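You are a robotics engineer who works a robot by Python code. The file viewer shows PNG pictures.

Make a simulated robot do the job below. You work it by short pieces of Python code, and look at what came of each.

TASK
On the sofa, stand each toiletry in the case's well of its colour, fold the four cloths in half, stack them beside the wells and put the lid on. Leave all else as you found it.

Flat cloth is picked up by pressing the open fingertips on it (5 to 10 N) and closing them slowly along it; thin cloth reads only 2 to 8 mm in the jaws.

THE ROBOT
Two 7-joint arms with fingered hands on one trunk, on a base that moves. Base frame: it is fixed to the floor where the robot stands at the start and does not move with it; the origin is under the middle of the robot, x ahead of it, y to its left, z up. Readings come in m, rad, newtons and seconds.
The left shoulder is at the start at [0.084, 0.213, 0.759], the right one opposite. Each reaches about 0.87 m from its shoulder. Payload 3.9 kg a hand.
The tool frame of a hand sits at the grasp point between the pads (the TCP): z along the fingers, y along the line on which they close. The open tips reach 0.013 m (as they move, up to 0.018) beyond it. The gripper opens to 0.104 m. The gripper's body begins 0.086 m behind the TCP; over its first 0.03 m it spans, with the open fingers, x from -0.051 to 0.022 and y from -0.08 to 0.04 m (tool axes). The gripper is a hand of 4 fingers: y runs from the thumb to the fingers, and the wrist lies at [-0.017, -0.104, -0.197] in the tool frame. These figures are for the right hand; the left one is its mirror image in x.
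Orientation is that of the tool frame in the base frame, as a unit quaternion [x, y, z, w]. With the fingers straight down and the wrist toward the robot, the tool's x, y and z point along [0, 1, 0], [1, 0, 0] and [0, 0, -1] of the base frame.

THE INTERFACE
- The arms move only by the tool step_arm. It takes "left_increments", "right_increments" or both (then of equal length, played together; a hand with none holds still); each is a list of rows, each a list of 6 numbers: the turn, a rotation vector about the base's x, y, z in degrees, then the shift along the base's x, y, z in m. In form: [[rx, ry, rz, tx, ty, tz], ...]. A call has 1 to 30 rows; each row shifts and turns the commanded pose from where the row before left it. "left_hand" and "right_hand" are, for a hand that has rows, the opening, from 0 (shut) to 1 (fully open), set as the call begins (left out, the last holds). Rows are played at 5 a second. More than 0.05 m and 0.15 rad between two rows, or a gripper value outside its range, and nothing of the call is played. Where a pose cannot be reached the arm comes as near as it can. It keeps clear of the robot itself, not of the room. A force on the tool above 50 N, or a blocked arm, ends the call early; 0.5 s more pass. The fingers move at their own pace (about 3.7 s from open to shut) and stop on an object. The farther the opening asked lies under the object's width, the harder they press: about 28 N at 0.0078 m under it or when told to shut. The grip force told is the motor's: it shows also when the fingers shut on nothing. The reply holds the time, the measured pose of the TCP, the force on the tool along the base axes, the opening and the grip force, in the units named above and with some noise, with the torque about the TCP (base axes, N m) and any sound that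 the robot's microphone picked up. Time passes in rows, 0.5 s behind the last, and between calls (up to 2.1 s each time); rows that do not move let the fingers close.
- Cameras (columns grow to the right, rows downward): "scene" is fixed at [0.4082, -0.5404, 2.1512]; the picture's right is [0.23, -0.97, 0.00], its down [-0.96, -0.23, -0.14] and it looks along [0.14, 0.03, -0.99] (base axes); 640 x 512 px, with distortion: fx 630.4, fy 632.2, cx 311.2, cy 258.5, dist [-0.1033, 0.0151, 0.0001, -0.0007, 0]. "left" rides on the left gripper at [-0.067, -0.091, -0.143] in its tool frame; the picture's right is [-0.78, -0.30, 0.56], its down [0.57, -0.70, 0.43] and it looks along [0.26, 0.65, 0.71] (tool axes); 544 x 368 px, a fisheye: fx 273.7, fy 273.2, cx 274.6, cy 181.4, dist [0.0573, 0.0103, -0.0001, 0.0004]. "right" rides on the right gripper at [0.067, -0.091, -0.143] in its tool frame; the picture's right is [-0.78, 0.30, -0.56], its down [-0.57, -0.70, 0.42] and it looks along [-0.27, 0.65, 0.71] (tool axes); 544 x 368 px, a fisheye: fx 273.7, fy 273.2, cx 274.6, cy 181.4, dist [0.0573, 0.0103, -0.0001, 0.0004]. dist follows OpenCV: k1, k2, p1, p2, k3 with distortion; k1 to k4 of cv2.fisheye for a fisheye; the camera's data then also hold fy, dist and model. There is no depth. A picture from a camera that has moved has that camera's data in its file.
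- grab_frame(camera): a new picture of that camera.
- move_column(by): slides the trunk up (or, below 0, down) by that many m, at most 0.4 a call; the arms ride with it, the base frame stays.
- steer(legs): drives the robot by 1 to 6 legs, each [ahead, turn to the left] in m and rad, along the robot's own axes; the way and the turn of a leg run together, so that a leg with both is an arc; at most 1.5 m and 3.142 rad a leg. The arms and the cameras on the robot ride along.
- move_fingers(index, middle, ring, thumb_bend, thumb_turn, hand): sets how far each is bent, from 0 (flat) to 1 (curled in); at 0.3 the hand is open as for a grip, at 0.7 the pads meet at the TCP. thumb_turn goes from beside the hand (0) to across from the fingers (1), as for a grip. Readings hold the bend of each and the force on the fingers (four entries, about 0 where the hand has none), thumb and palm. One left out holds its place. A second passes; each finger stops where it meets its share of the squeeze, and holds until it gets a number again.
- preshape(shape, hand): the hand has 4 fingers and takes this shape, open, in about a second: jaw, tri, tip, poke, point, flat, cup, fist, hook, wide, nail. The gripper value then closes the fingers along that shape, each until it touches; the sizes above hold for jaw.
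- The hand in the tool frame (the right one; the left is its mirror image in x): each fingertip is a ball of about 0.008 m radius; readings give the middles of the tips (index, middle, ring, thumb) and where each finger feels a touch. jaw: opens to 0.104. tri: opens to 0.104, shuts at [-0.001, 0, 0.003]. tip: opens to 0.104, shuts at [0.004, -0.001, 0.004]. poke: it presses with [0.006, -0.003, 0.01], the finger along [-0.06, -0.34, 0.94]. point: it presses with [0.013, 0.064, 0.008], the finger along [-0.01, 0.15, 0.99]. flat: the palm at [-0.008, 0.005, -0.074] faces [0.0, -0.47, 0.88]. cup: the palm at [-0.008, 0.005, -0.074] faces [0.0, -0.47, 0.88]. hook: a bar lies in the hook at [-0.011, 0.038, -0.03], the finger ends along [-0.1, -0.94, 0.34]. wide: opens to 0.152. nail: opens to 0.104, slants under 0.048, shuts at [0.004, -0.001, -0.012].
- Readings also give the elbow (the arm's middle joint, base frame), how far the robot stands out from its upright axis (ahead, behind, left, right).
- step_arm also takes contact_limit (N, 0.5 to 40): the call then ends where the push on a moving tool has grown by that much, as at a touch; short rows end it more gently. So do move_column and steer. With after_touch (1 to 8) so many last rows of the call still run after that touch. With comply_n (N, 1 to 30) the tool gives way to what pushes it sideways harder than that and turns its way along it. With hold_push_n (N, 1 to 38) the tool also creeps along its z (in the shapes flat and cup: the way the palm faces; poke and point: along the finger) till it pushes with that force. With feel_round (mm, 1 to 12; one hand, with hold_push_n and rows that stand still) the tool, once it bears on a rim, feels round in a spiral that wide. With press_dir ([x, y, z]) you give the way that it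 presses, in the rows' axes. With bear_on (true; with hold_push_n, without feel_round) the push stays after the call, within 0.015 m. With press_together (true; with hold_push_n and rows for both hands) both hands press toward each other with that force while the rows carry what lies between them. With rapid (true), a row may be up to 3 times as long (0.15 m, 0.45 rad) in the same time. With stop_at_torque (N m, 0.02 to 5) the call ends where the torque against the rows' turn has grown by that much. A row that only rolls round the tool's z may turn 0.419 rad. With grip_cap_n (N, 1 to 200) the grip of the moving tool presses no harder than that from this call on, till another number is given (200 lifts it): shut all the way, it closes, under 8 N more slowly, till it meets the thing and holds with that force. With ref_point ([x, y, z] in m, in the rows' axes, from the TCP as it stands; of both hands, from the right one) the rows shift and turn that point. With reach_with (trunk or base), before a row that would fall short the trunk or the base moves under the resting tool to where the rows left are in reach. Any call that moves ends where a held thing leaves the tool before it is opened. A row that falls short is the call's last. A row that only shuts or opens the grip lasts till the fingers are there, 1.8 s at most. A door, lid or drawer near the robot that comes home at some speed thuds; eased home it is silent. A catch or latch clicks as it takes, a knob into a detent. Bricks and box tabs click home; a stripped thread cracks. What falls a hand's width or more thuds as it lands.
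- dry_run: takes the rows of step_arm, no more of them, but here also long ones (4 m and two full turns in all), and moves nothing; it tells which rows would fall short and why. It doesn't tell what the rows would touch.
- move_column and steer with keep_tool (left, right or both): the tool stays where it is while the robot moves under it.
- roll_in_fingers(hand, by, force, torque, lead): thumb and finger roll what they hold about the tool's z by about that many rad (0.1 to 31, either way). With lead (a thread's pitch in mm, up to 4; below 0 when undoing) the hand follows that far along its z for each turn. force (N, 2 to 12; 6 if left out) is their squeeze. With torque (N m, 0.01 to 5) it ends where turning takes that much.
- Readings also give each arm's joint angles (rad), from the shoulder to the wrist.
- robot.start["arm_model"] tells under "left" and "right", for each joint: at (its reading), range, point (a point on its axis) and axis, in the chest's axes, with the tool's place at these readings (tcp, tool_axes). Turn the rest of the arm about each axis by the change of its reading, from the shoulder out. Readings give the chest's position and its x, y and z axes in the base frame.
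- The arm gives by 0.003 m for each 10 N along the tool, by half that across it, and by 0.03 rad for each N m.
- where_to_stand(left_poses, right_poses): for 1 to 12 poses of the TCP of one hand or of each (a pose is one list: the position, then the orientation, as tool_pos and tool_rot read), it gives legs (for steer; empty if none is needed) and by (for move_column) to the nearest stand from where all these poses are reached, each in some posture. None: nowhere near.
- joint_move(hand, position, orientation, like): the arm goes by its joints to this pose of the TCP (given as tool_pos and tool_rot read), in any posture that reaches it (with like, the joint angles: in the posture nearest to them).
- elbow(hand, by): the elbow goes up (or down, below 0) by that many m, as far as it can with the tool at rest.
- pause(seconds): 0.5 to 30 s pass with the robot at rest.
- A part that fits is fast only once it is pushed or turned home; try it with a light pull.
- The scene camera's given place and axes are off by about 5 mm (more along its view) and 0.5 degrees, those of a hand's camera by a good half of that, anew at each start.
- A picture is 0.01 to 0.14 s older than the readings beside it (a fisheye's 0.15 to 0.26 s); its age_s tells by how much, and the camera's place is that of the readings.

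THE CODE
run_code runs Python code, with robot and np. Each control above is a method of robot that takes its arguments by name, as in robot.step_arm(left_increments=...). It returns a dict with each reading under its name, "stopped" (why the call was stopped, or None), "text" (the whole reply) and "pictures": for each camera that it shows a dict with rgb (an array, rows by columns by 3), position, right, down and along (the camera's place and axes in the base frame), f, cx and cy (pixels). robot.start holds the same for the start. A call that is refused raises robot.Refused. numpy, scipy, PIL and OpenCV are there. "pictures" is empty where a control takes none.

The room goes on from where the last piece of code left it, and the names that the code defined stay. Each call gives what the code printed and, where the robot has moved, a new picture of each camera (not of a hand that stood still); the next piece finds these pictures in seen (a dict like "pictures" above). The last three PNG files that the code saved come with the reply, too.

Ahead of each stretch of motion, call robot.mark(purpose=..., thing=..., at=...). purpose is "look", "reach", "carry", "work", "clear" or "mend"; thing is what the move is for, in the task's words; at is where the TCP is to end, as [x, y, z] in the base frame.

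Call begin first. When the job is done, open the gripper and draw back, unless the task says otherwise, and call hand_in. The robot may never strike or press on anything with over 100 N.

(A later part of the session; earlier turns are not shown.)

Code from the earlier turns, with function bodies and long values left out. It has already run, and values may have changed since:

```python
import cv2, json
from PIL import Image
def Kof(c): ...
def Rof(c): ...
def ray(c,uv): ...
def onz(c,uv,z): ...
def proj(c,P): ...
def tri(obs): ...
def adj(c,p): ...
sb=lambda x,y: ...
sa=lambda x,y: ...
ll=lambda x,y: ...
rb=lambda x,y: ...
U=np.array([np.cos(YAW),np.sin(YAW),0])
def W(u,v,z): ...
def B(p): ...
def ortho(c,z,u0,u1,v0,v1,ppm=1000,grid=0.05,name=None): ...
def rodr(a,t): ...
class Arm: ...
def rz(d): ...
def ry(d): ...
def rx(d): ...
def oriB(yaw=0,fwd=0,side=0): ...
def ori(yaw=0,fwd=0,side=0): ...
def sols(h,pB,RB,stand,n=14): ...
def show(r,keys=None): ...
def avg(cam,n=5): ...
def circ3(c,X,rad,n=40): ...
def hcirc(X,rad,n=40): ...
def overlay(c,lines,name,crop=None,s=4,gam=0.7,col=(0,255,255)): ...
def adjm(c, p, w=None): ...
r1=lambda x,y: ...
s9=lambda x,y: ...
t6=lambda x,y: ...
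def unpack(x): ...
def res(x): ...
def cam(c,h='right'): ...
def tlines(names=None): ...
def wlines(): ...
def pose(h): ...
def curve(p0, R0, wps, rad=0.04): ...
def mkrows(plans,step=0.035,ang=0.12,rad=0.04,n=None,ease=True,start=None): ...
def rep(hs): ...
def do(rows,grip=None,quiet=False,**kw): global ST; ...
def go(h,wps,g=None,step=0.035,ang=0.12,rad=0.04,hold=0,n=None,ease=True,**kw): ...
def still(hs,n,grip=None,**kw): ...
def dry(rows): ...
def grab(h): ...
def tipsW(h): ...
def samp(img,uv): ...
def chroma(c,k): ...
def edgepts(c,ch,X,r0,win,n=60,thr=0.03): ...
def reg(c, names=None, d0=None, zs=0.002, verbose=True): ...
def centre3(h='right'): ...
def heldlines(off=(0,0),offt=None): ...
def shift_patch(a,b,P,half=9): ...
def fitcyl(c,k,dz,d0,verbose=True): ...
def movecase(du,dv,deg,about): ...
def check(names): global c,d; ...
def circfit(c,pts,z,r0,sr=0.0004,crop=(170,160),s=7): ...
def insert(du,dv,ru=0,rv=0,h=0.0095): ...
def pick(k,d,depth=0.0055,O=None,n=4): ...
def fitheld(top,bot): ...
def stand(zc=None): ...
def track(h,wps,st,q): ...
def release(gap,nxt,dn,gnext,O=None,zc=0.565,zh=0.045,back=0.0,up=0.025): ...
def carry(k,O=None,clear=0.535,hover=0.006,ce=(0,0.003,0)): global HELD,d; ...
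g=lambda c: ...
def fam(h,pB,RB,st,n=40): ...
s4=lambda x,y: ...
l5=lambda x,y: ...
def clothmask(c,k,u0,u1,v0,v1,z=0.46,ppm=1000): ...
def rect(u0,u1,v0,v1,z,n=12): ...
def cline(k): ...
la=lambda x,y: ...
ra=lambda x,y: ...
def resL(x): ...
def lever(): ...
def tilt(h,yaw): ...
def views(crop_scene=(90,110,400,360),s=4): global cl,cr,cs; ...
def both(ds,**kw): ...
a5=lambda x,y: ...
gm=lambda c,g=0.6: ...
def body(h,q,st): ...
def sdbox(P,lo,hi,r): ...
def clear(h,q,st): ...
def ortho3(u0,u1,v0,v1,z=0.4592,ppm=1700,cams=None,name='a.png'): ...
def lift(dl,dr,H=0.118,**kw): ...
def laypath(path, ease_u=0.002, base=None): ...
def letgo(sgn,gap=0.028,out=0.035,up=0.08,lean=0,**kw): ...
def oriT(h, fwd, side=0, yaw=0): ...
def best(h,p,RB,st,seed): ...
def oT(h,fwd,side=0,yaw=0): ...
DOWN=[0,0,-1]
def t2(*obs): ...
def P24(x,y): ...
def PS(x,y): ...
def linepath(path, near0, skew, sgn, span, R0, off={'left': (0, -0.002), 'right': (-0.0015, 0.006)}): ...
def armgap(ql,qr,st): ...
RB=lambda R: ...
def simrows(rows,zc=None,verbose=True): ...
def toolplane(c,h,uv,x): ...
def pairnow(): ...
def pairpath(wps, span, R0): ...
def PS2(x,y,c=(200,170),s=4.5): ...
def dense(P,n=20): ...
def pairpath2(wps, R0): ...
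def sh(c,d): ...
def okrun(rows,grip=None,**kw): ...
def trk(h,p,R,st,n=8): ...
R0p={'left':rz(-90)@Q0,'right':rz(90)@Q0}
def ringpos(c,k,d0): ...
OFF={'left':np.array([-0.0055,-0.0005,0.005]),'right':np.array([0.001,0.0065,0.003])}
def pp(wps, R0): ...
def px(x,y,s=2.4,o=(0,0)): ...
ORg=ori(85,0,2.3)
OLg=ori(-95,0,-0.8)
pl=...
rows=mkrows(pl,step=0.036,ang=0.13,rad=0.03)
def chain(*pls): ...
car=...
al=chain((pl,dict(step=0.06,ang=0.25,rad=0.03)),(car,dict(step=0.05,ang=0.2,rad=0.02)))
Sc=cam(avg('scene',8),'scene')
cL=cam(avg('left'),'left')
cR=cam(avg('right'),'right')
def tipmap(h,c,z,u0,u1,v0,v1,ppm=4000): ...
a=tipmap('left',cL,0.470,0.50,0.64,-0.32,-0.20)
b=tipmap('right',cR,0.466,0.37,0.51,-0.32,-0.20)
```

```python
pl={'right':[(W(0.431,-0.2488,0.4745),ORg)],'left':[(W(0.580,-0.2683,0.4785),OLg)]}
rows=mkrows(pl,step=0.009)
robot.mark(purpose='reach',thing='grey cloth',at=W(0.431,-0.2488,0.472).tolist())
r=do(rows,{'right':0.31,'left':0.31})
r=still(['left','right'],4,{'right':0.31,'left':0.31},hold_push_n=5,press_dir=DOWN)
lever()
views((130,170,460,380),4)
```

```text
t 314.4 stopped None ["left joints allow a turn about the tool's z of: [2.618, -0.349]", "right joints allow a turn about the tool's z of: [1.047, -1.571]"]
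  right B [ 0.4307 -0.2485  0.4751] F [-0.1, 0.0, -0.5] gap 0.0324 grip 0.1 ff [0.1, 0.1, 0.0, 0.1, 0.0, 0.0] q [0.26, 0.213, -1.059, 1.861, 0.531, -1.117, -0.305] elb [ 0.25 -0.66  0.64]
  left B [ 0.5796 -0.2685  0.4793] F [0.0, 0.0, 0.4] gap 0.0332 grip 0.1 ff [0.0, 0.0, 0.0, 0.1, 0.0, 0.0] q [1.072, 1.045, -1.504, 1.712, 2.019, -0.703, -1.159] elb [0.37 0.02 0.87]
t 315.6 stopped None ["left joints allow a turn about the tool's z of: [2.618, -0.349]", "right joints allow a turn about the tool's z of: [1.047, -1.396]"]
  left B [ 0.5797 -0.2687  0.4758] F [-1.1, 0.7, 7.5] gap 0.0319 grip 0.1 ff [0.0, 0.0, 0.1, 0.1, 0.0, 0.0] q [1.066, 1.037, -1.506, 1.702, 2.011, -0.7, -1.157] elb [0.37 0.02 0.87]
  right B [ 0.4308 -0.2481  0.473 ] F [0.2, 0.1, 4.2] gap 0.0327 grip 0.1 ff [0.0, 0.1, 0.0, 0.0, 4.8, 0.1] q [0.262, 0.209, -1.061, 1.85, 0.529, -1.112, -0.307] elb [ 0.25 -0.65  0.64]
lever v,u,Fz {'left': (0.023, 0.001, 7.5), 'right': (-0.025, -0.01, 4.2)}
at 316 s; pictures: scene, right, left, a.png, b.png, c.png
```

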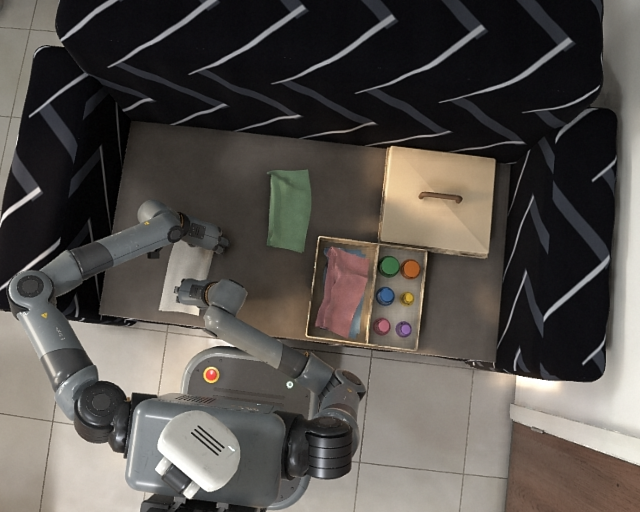

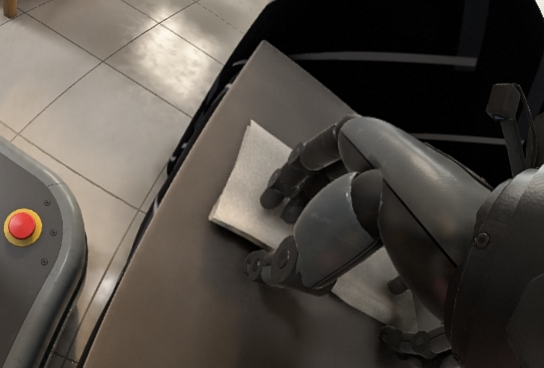

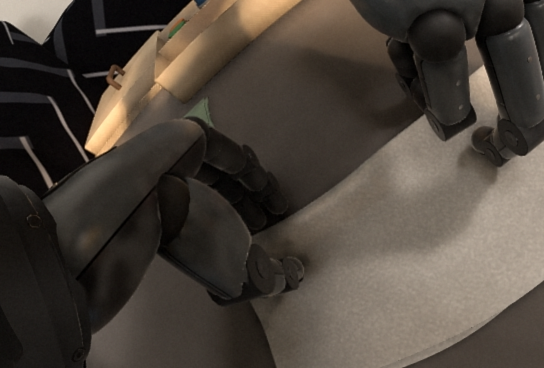

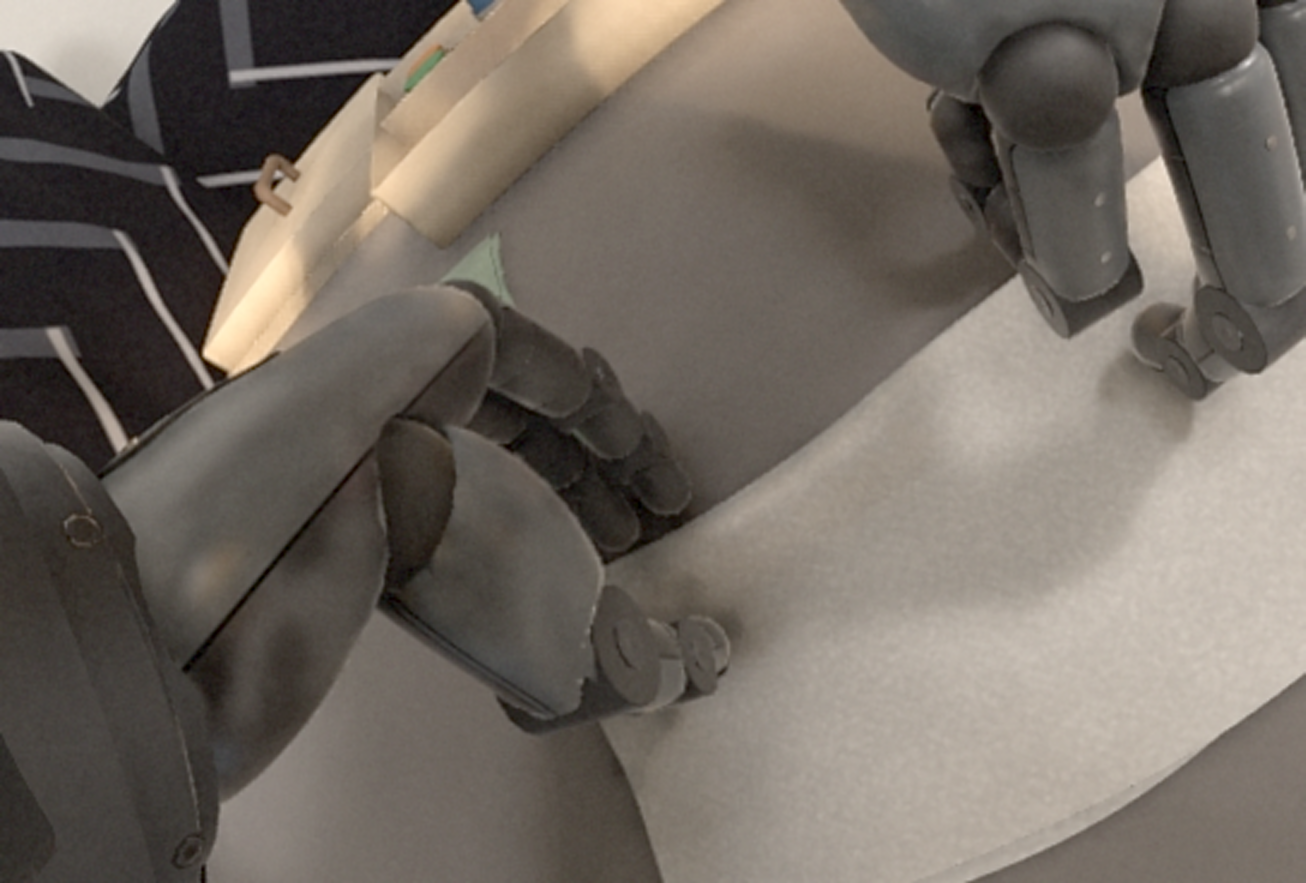

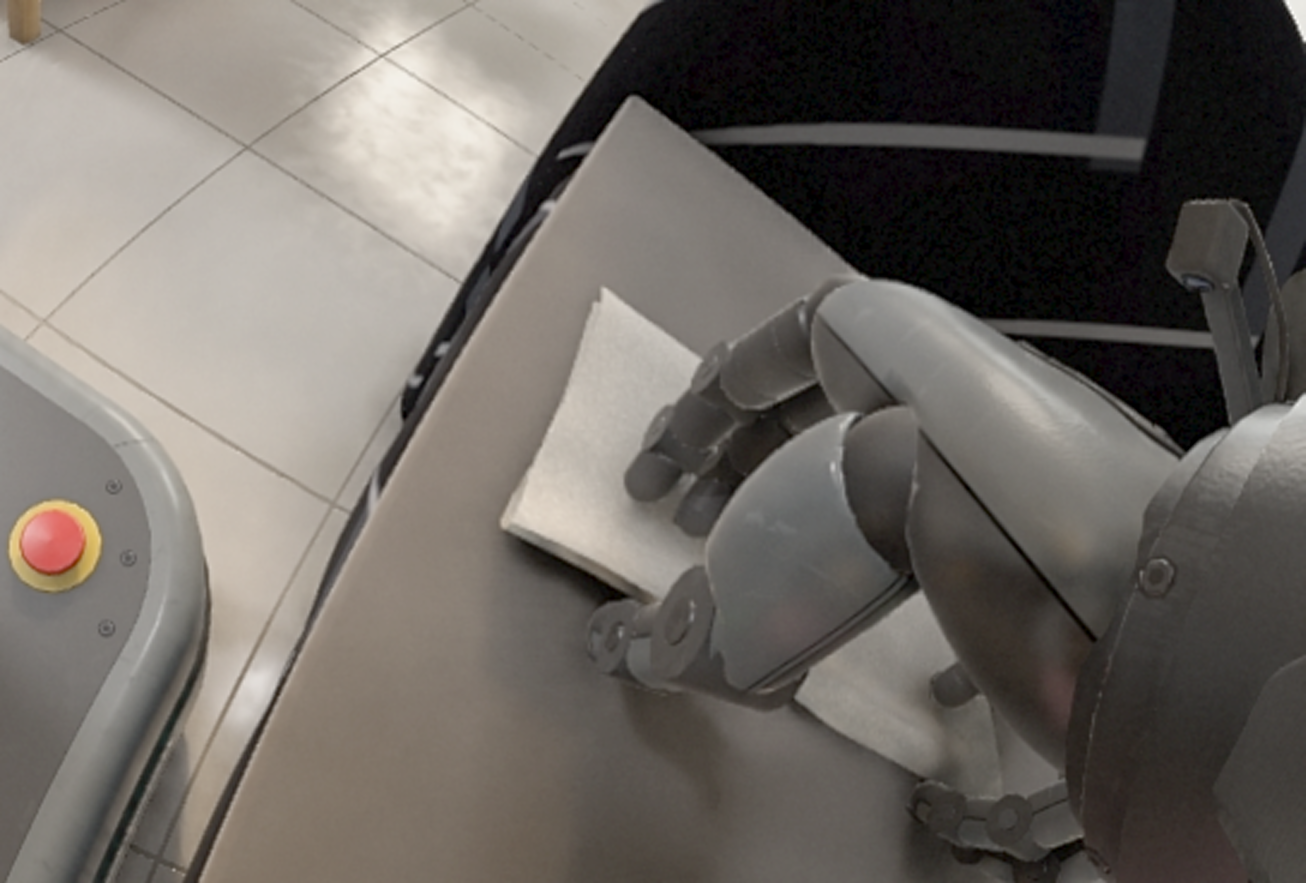

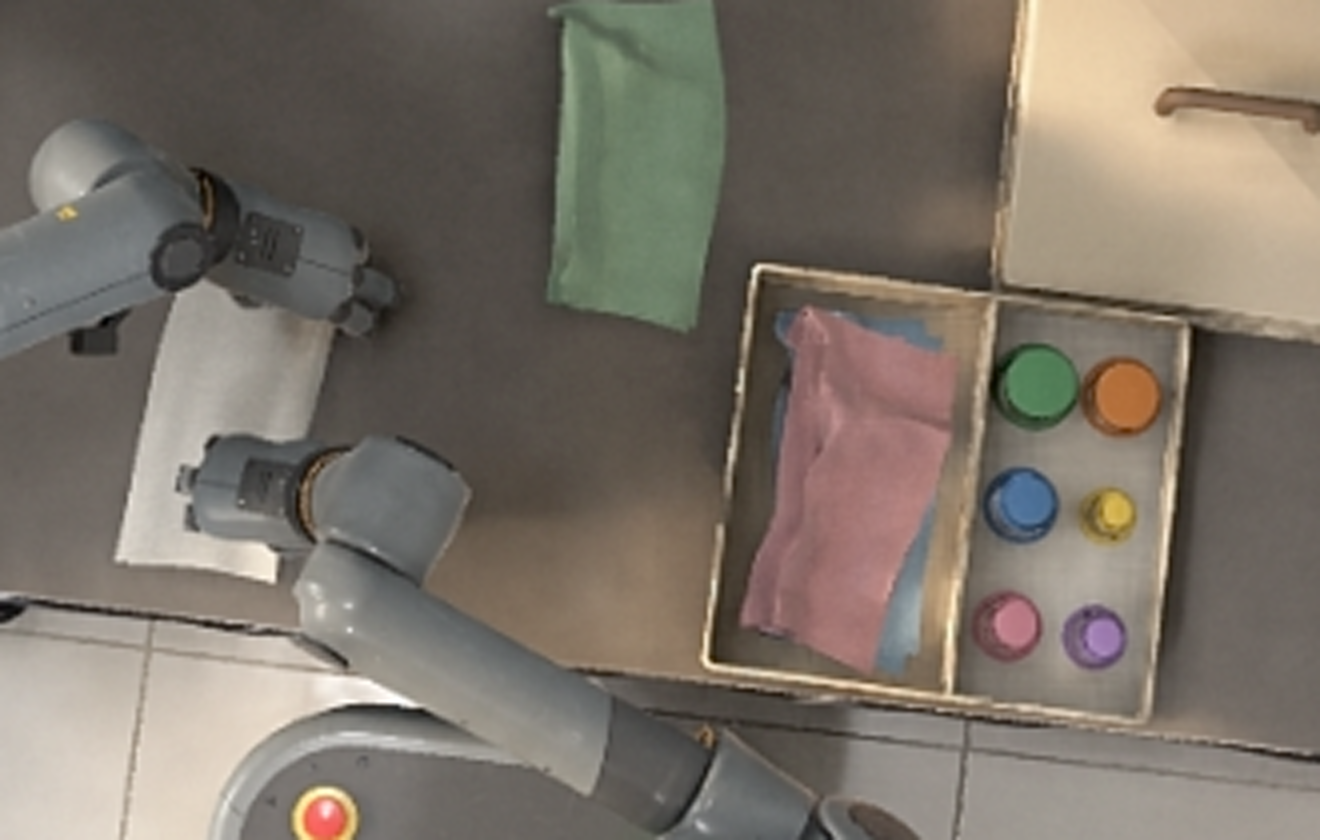

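```python
def roll(dl,dr,n=2,hold=2,**kw):
    rows={'left':[[*(U*dl/n),0,0,0]]*n+[[0]*6]*hold,'right':[[*(U*dr/n),0,0,0]]*n+[[0]*6]*hold}
    return do(rows,**kw)
r=roll(1.2,-2.0,grip={'right':0.31,'left':0.31},hold_push_n=5,press_dir=DOWN)
lever()
for h in('left','right'): print(h,[B(t).round(4) for t in tipsW(h)])
```

```text
t 316.9 stopped None ["left joints allow a turn about the tool's z of: [2.618, -0.349]", "right joints allow a turn about the tool's z of: [1.047, -1.396]"]
  left B [ 0.5796 -0.2686  0.4756] F [-1.4, 0.2, 4.2] gap 0.0313 grip 0.1 ff [0.4, 0.0, 0.1, 0.0, 0.0, 0.1] q [1.079, 1.035, -1.52, 1.71, 1.988, -0.698, -1.133] elb [0.38 0.02 0.87]
  right B [ 0.431  -0.2477  0.4727] F [0.7, -0.4, 3.9] gap 0.0327 grip 0.0 ff [0.1, 0.0, 0.0, 0.0, 0.9, 0.0] q [0.278, 0.197, -1.07, 1.84, 0.517, -1.141, -0.291] elb [ 0.25 -0.65  0.64]
lever v,u,Fz {'left': (0.021, 0.007, 4.2), 'right': (0.033, -0.02, 3.9)}
left [array([ 0.5687, -0.2915,  0.4709]), array([ 0.5894, -0.2935,  0.4705]), array([ 0.6104, -0.2653,  0.5298]), array([ 0.5817, -0.2428,  0.4729])]
right [array([ 0.4246, -0.2226,  0.4687]), array([ 0.4441, -0.2247,  0.4695]), array([ 0.4599, -0.2573,  0.5271]), array([ 0.4287, -0.2726,  0.469 ])]
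at 317 s; pictures: scene
```

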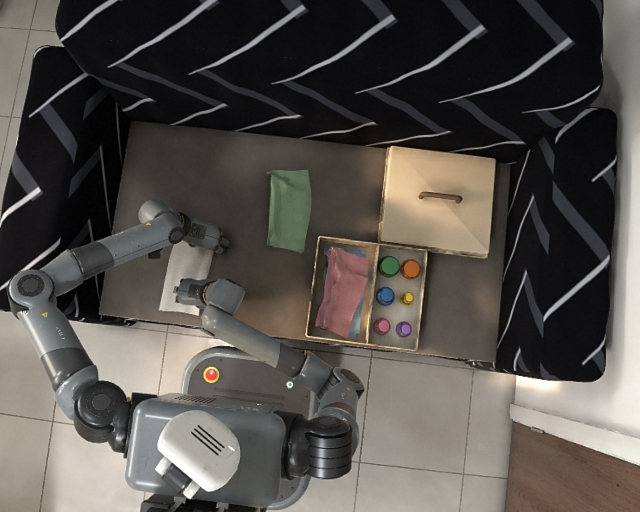

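```python
robot.mark(purpose='work',thing='grey cloth',at=W(0.431,-0.233,0.473).tolist())
d=np.array([np.sin(np.radians(5)),np.cos(np.radians(5)),0])
sq=[0.002,0.0028,0.0028,0.0028,0.0028,0.0012,0,0,0]
r=both([tuple(d*s) for s in sq],grip={'left':0,'right':0},hold_push_n=5,grip_cap_n=13,press_dir=DOWN)
lever()
robot.mark(purpose='carry',thing='grey cloth',at=W(0.431,-0.233,0.51).tolist())
r=both([(0,0,0.003),(0,0.001,0.006),(0,0.002,0.009),(0,0.003,0.011),(0,0.002,0.008)],grip={'left':0,'right':0})
views((90,170,420,380),4)
```

```text
t 319.3 stopped None ["left joints allow a turn about the tool's z of: [2.618, -0.349]", "right joints allow a turn about the tool's z of: [1.047, -1.396]"]
  left B [ 0.5806 -0.2554  0.4767] F [-0.1, -1.0, 4.5] gap 0.0 grip 12.6 ff [0.0, 0.0, 0.0, 0.0, 0.0, 0.0] q [1.058, 1.058, -1.497, 1.703, 2.011, -0.721, -1.176] elb [0.37 0.02 0.87]
  right B [ 0.4324 -0.2341  0.4744] F [2.4, -2.6, 6.6] gap 0.0 grip 12.8 ff [0.0, 0.0, 0.1, 0.0, 0.0, 0.0] q [0.298, 0.159, -1.08, 1.799, 0.504, -1.14, -0.276] elb [ 0.26 -0.64  0.64]
lever v,u,Fz {'left': (-0.002, 0.002, 4.5), 'right': (-0.007, -0.004, 6.6)}
t 320.9 stopped None ["left joints allow a turn about the tool's z of: [2.618, -0.349]", "right joints allow a turn about the tool's z of: [1.222, -1.396]"]
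  left B [ 0.5804 -0.2463  0.5117] F [0.0, 0.0, 0.2] gap 0.0 grip 13.3 ff [0.0, 0.0, 0.0, 0.0, 0.1, 0.0] q [1.1, 1.141, -1.477, 1.782, 2.033, -0.759, -1.147] elb [0.36 0.03 0.89]
  right B [ 0.4317 -0.227   0.5076] F [0.0, 0.0, -0.8] gap 0.0 grip 12.5 ff [0.0, 0.0, 0.0, 0.0, 0.1, 0.0] q [0.429, 0.215, -1.138, 1.873, 0.565, -1.157, -0.129] elb [ 0.29 -0.65  0.65]
at 321 s; pictures: scene, right, left, a.png, b.png, c.png
```

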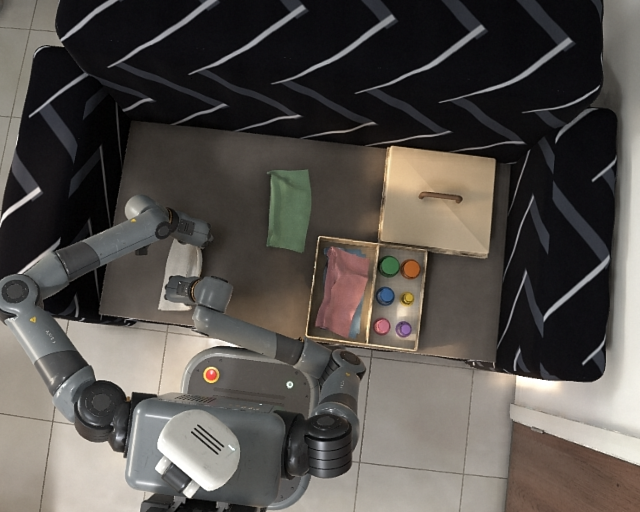

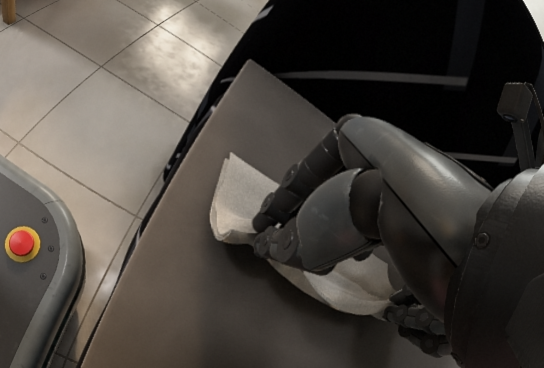

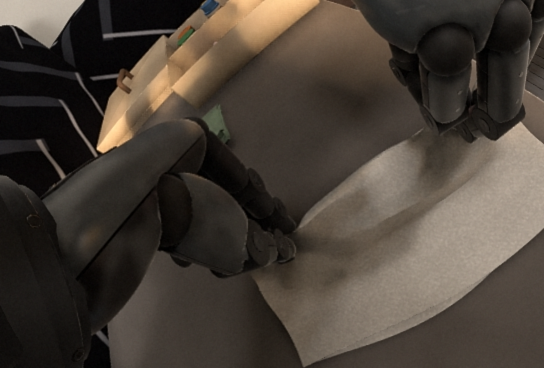

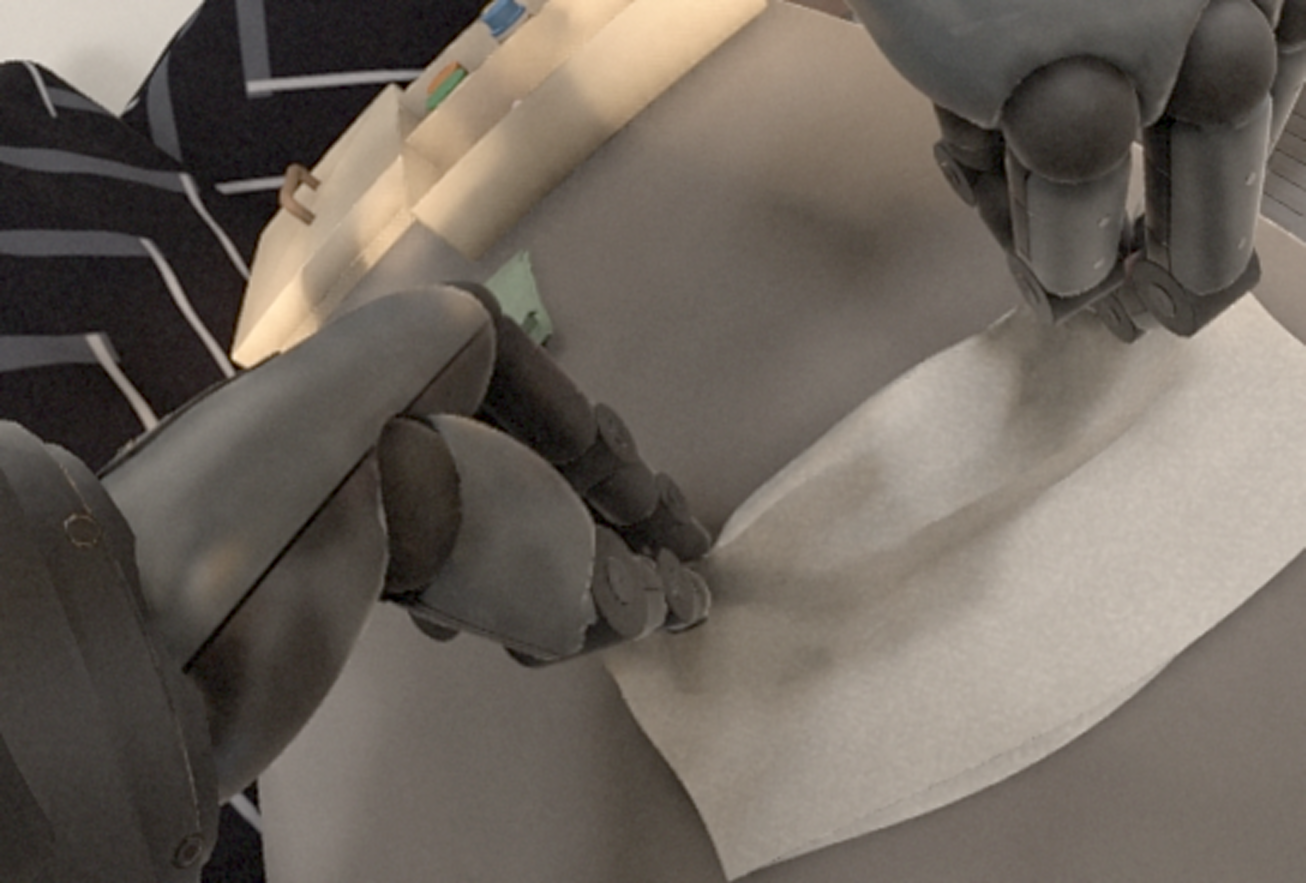

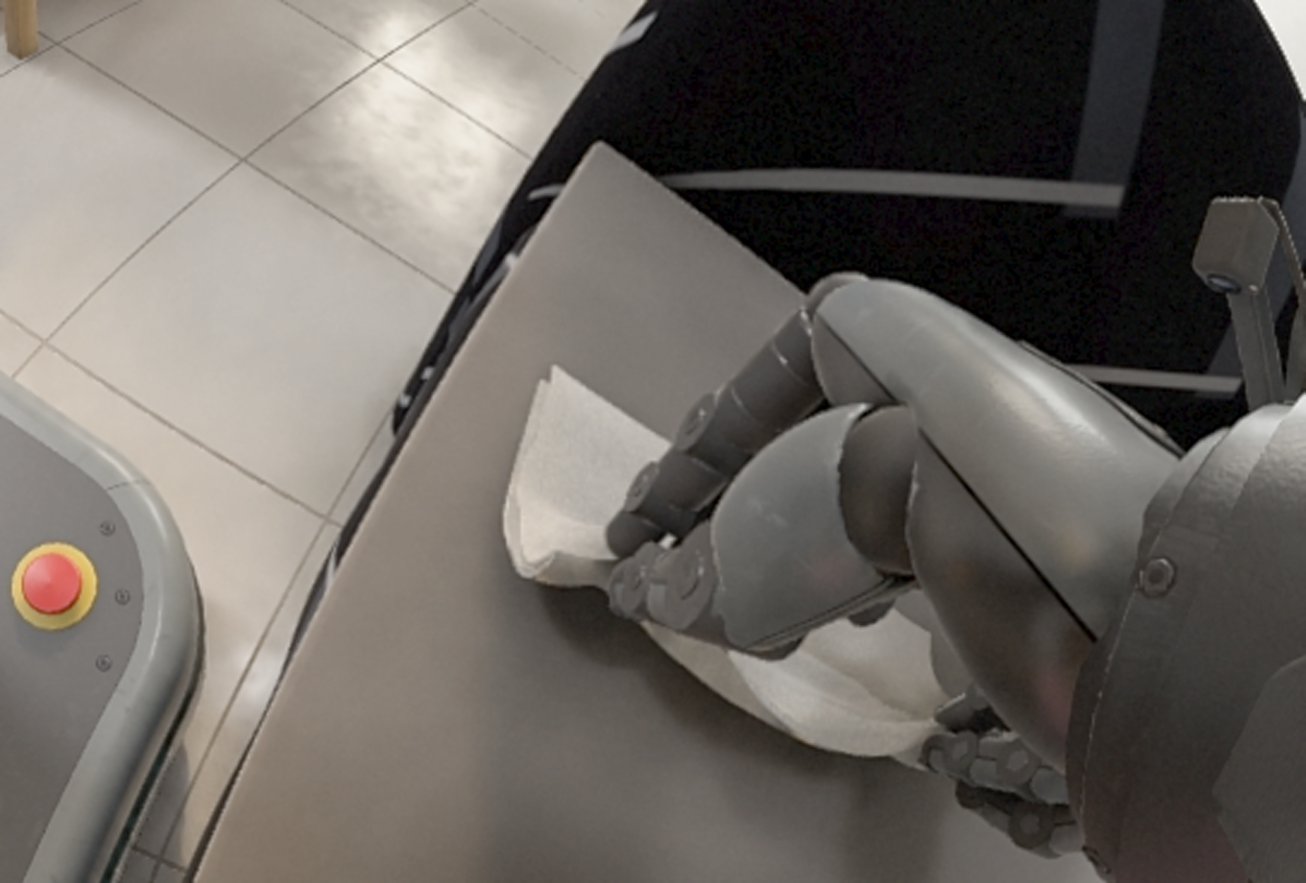

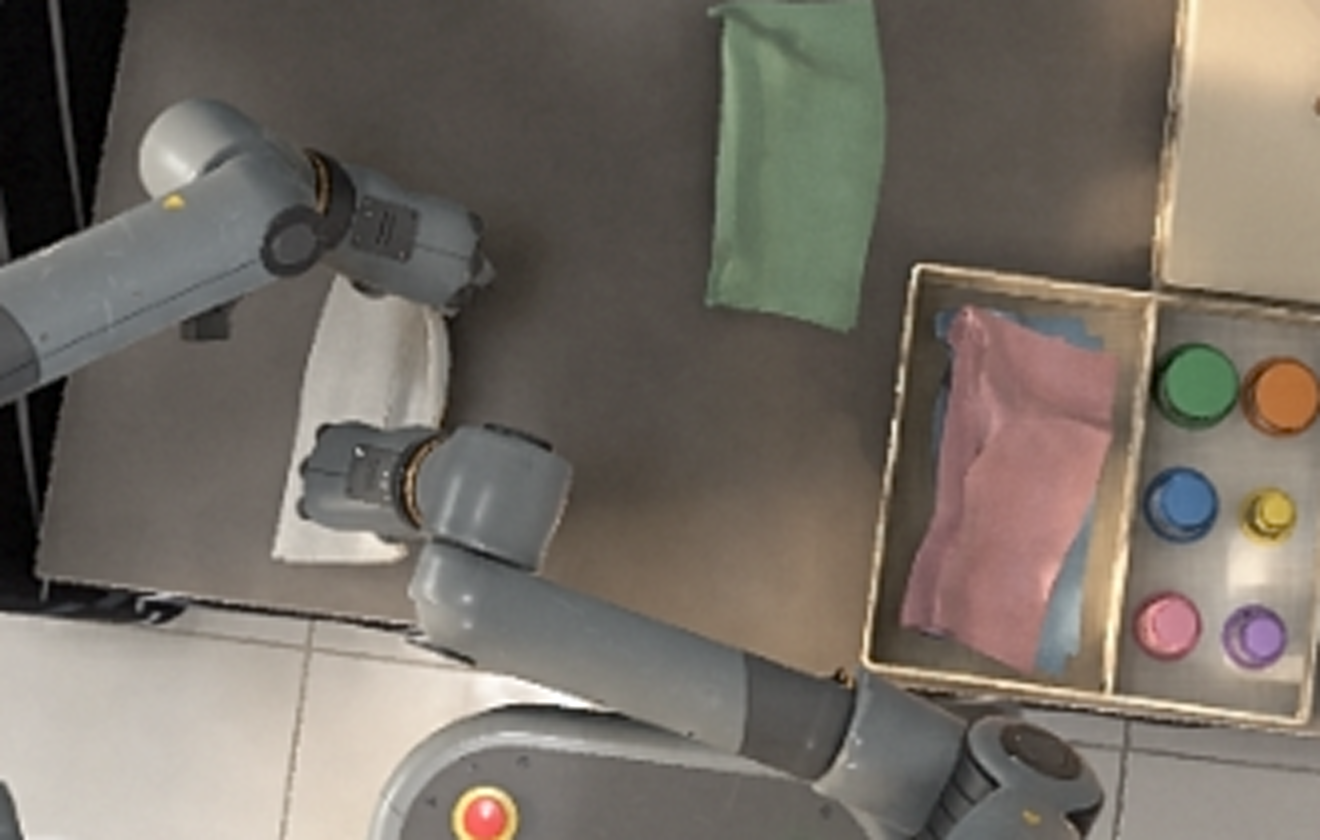

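```python
print(pairnow())
car=pp([(0.507,-0.225,0.575,0.1525,0,0,0,0,0,-5),(0.507,-0.25,0.628,0.1525,0,-1,0,1,0,-3),(0.507,-0.525,0.625,0.152,0,-4,0,3,0,0)],R0p)
rows=mkrows(car,step=0.028,ang=0.08,rad=0.04)
print(len(rows['left']));simrows(rows)
robot.mark(purpose='carry',thing='grey cloth',at=car['right'][-1][0].tolist())
r=okrun(rows,{'left':0,'right':0})
views((200,170,460,380),4.5)
```

```text
(array([ 0.5083, -0.2396,  0.5057]), np.float64(-4.557842785623037), np.float64(0.15568408332011613))
16
max err 0.0003 left clr (0.075, 'fore') right clr (0.212, 'hand') gap ((0.066, ('hand', 'hand')), 14) q end [ 1.5   0.64 -1.56  1.81  1.59 -0.63 -0.17] [ 0.04  0.77 -0.27  2.48  1.33 -1.57 -0.55]
t 324.6 stopped None ["left joints allow a turn about the tool's z of: [2.443, -1.222]", "right joints allow a turn about the tool's z of: [0.0, -1.396]"]
  left B [ 0.5776 -0.5256  0.6296] F [0.0, -0.1, 0.3] gap 0.0 grip 13.0 ff [0.0, 0.0, 0.0, 0.0, 0.1, 0.1] q [1.499, 0.642, -1.555, 1.799, 1.602, -0.641, -0.183] elb [ 0.45 -0.11  0.93]
  right B [ 0.4318 -0.5184  0.6272] F [0.0, 0.2, -0.7] gap 0.0 grip 12.6 ff [0.0, 0.0, 0.1, 0.0, 0.0, 0.1] q [0.058, 0.84, -0.284, 2.485, 1.365, -1.511, -0.539] elb [ 0.2  -0.83  0.71]
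at 326 s; pictures: scene, right, left, a.png, b.png, c.png
```

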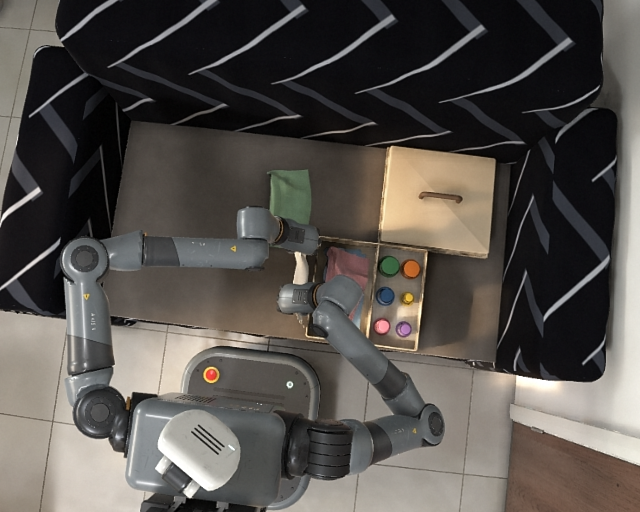

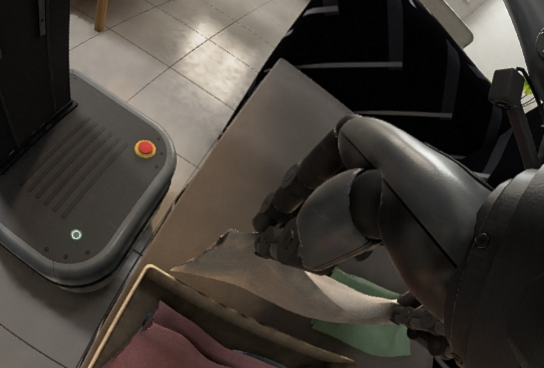

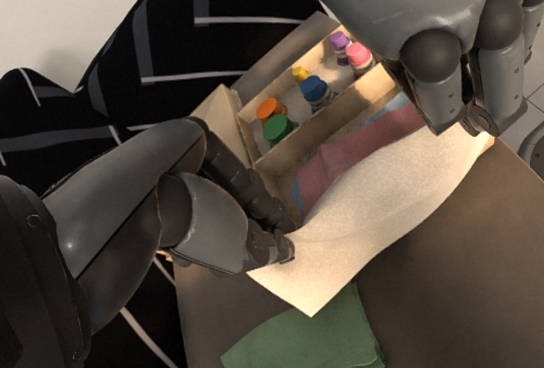

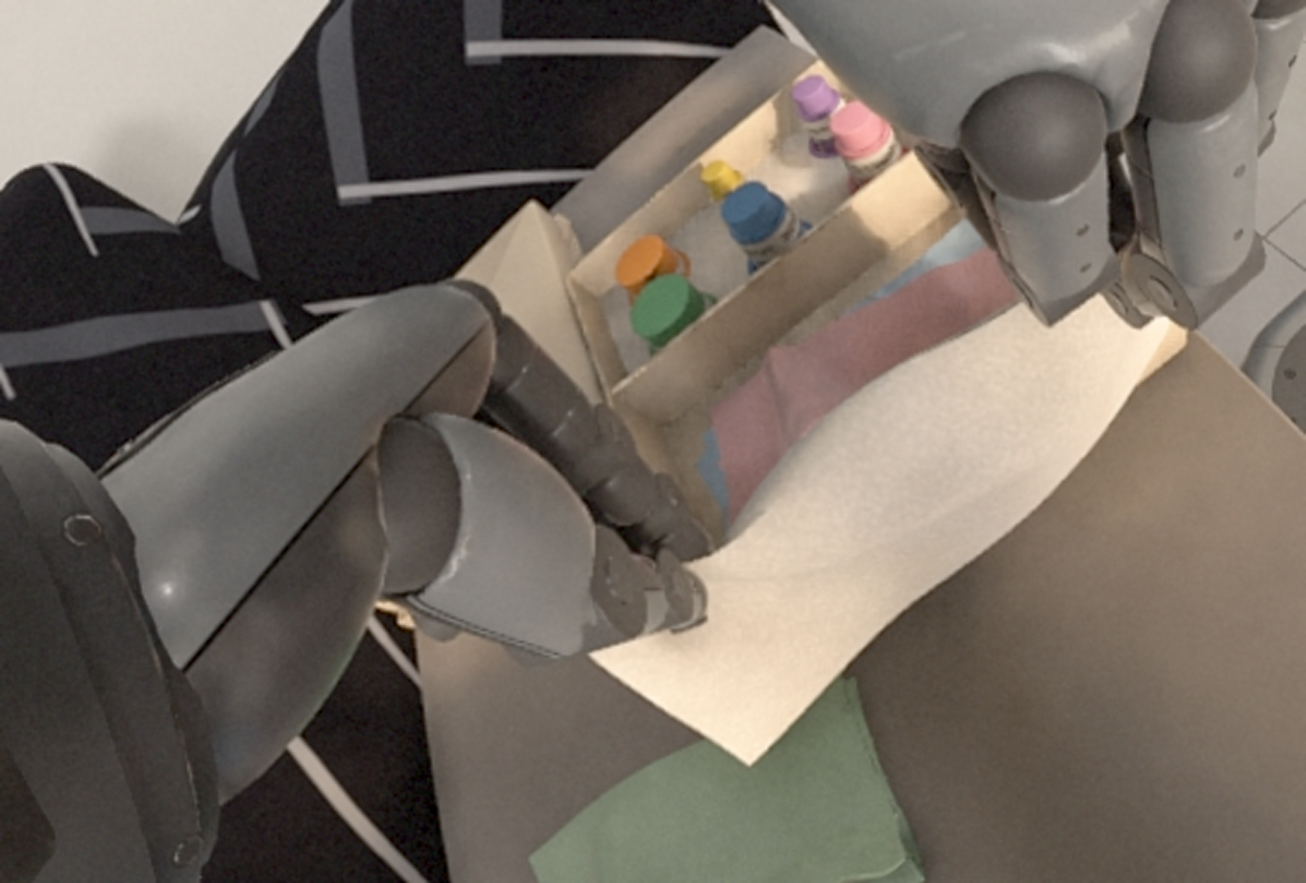

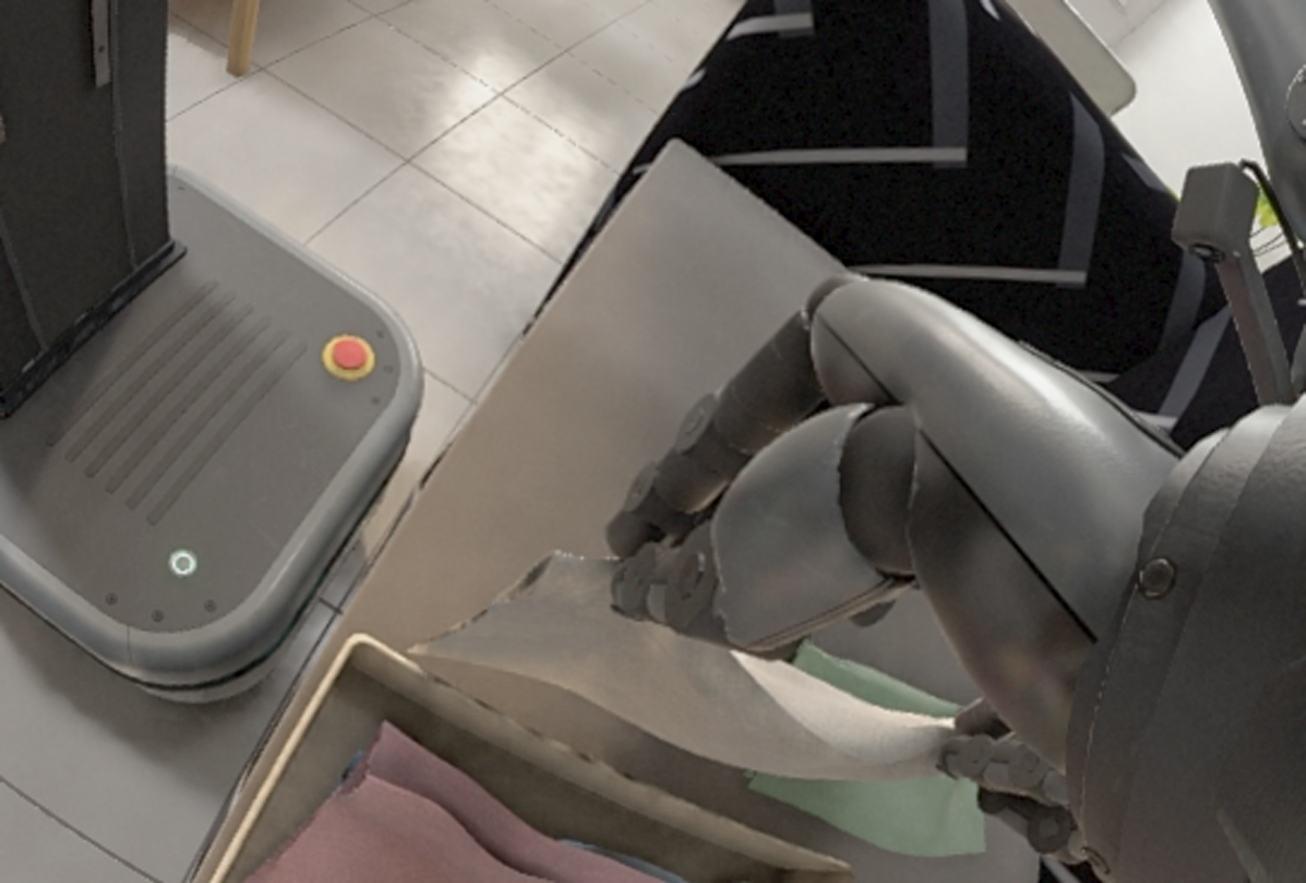

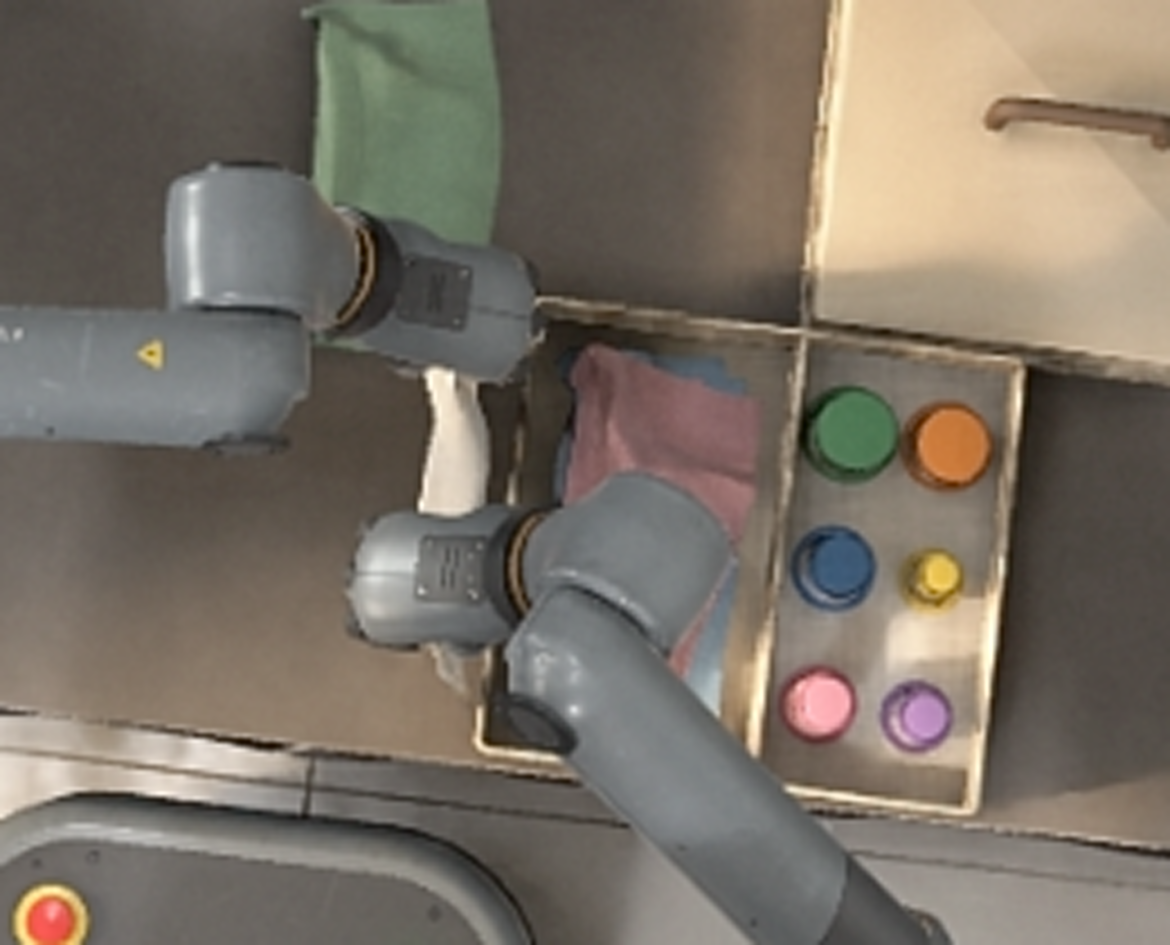

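```python
Sc=cam(avg('scene',8),'scene');CL=sh(cam(avg('left'),'left'),W(*OFF['left']));CR=sh(cam(avg('right'),'right'),W(*OFF['right']))
print('near low',t2((CR,px(408,652)),(Sc,px(467,692,4.5,(200,170)))))
for z in(0.55,0.54,0.53,0.52,0.51):
    print(z,'near',B(onz(CR,np.array([px(408,652)]),z)).round(3),'far',B(onz(CL,np.array([px(750,765)]),z)).round(3),'mid',B(onz(CL,np.array([px(1000,540)]),z)).round(3))
for z in(0.62,0.61,0.60): print(z,'near top',B(onz(CR,np.array([px(552,555)]),z)).round(3),'far top',B(onz(CL,np.array([px(590,655)]),z)).round(3))
print(pairnow())
lay=pp([(0.507,-0.572,0.612,0.152,1,-4,0,3),(0.507,-0.588,0.572,0.152,2,-4,0,3),(0.507,-0.618,0.548,0.152,4,-4,0,3),(0.507,-0.65,0.532,0.152,6,-4,0,3),(0.507,-0.668,0.522,0.152,8,-4,0,3)],R0p)
rows=mkrows(lay,step=0.012,ang=0.05,rad=0.015)
print(len(rows['left']));simrows(rows)
print(robot.dry_run(left_increments=rows['left'],right_increments=rows['right'])['text'])
```

```text
near low (array([ 0.4009, -0.5445,  0.486 ]), [0.0054, 0.0054])
0.55 near [ 0.391 -0.56   0.55 ] far [ 0.617 -0.482  0.55 ] mid [ 0.506 -0.504  0.55 ]
0.54 near [ 0.392 -0.557  0.54 ] far [ 0.622 -0.484  0.54 ] mid [ 0.506 -0.507  0.54 ]
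0.53 near [ 0.392 -0.555  0.53 ] far [ 0.627 -0.486  0.53 ] mid [ 0.506 -0.51   0.53 ]
0.52 near [ 0.393 -0.552  0.52 ] far [ 0.632 -0.488  0.52 ] mid [ 0.506 -0.514  0.52 ]
0.51 near [ 0.394 -0.55   0.51 ] far [ 0.637 -0.491  0.51 ] mid [ 0.506 -0.517  0.51 ]
0.62 near top [ 0.406 -0.537  0.62 ] far top [ 0.617 -0.515  0.62 ]
0.61 near top [ 0.408 -0.532  0.61 ] far top [ 0.624 -0.52   0.61 ]
0.6 near top [ 0.41  -0.526  0.6  ] far top [ 0.632 -0.526  0.6  ]
(array([ 0.507 , -0.525 ,  0.6244]), np.float64(-0.06991225333974638), np.float64(0.1522772286296313))
17
max err 0.0003 left clr (0.183, 'upper') right clr (0.236, 'upper') gap ((0.065, ('hand', 'hand')), 4) q end [ 1.45 -0.07 -1.6   1.01  1.62 -0.72 -0.27] [-0.27  0.87  0.01  2.13  1.61 -1.47 -1.2 ]
every row is in reach
left fingertips at the last pose, as now bent (base frame): [[0.64, -0.606, 0.521], [0.658, -0.603, 0.522], [0.673, -0.603, 0.594], [0.646, -0.592, 0.524]]
right fingertips at the last pose, as now bent (base frame): [[0.493, -0.607, 0.522], [0.511, -0.607, 0.522], [0.536, -0.619, 0.586], [0.503, -0.619, 0.521]]
at 326 s; pictures: scene
```

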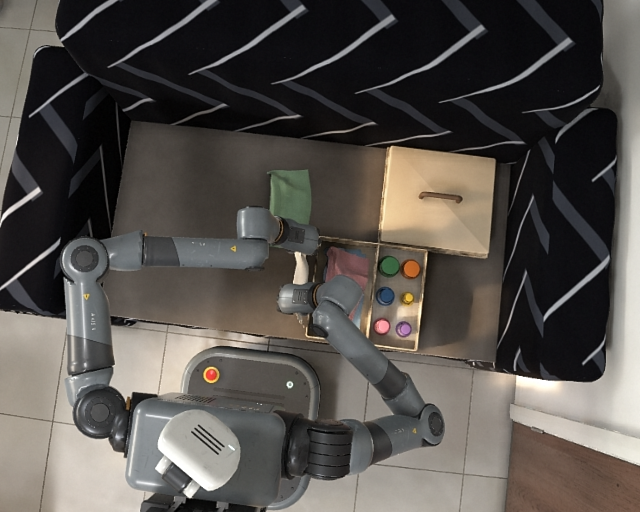

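```python
lay=pp([(0.506,-0.543,0.611,0.151,0,-4,0,3,-14),(0.505,-0.575,0.59,0.1505,1,-4,0,3,-20),(0.504,-0.605,0.566,0.1505,3,-4,0,3,-20),(0.504,-0.648,0.538,0.1505,6,-4,0,3,-17)],R0p)
rows=mkrows(lay,step=0.012,ang=0.07,rad=0.015)
print(len(rows['left']));simrows(rows)
robot.mark(purpose='carry',thing='grey cloth',at=lay['right'][-1][0].tolist())
r=okrun(rows,{'left':0,'right':0})
views((200,170,460,380),4.5)
```

```text
16
max err 0.0003 left clr (0.181, 'upper') right clr (0.237, 'upper') gap ((0.067, ('hand', 'hand')), 0) q end [ 1.47  0.08 -1.62  1.23  1.57 -0.67 -0.18] [-0.28  0.21  0.19  2.3   1.06 -1.85 -1.02]
t 329.8 stopped None ["left joints allow a turn about the tool's z of: [0.524, 0.0]", "right joints allow a turn about the tool's z of: [1.047, -1.571]"]
  left B [ 0.5742 -0.6483  0.5434] F [-0.1, -0.1, 0.5] gap 0.0 grip 12.5 ff [0.0, 0.0, 0.0, 0.0, 0.0, 0.0] q [1.454, 0.084, -1.606, 1.23, 1.543, -0.679, -0.178] elb [ 0.45 -0.26  0.87]
  right B [ 0.43   -0.6408  0.5415] F [-0.1, 0.2, -0.8] gap 0.0 grip 13.4 ff [0.0, 0.1, 0.0, 0.1, 0.0, 0.0] q [-0.316, 0.394, 0.136, 2.299, 1.178, -1.71, -0.951] elb [ 0.09 -0.74  0.65]
at 330 s; pictures: scene, right, left, a.png, b.png, c.png
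```

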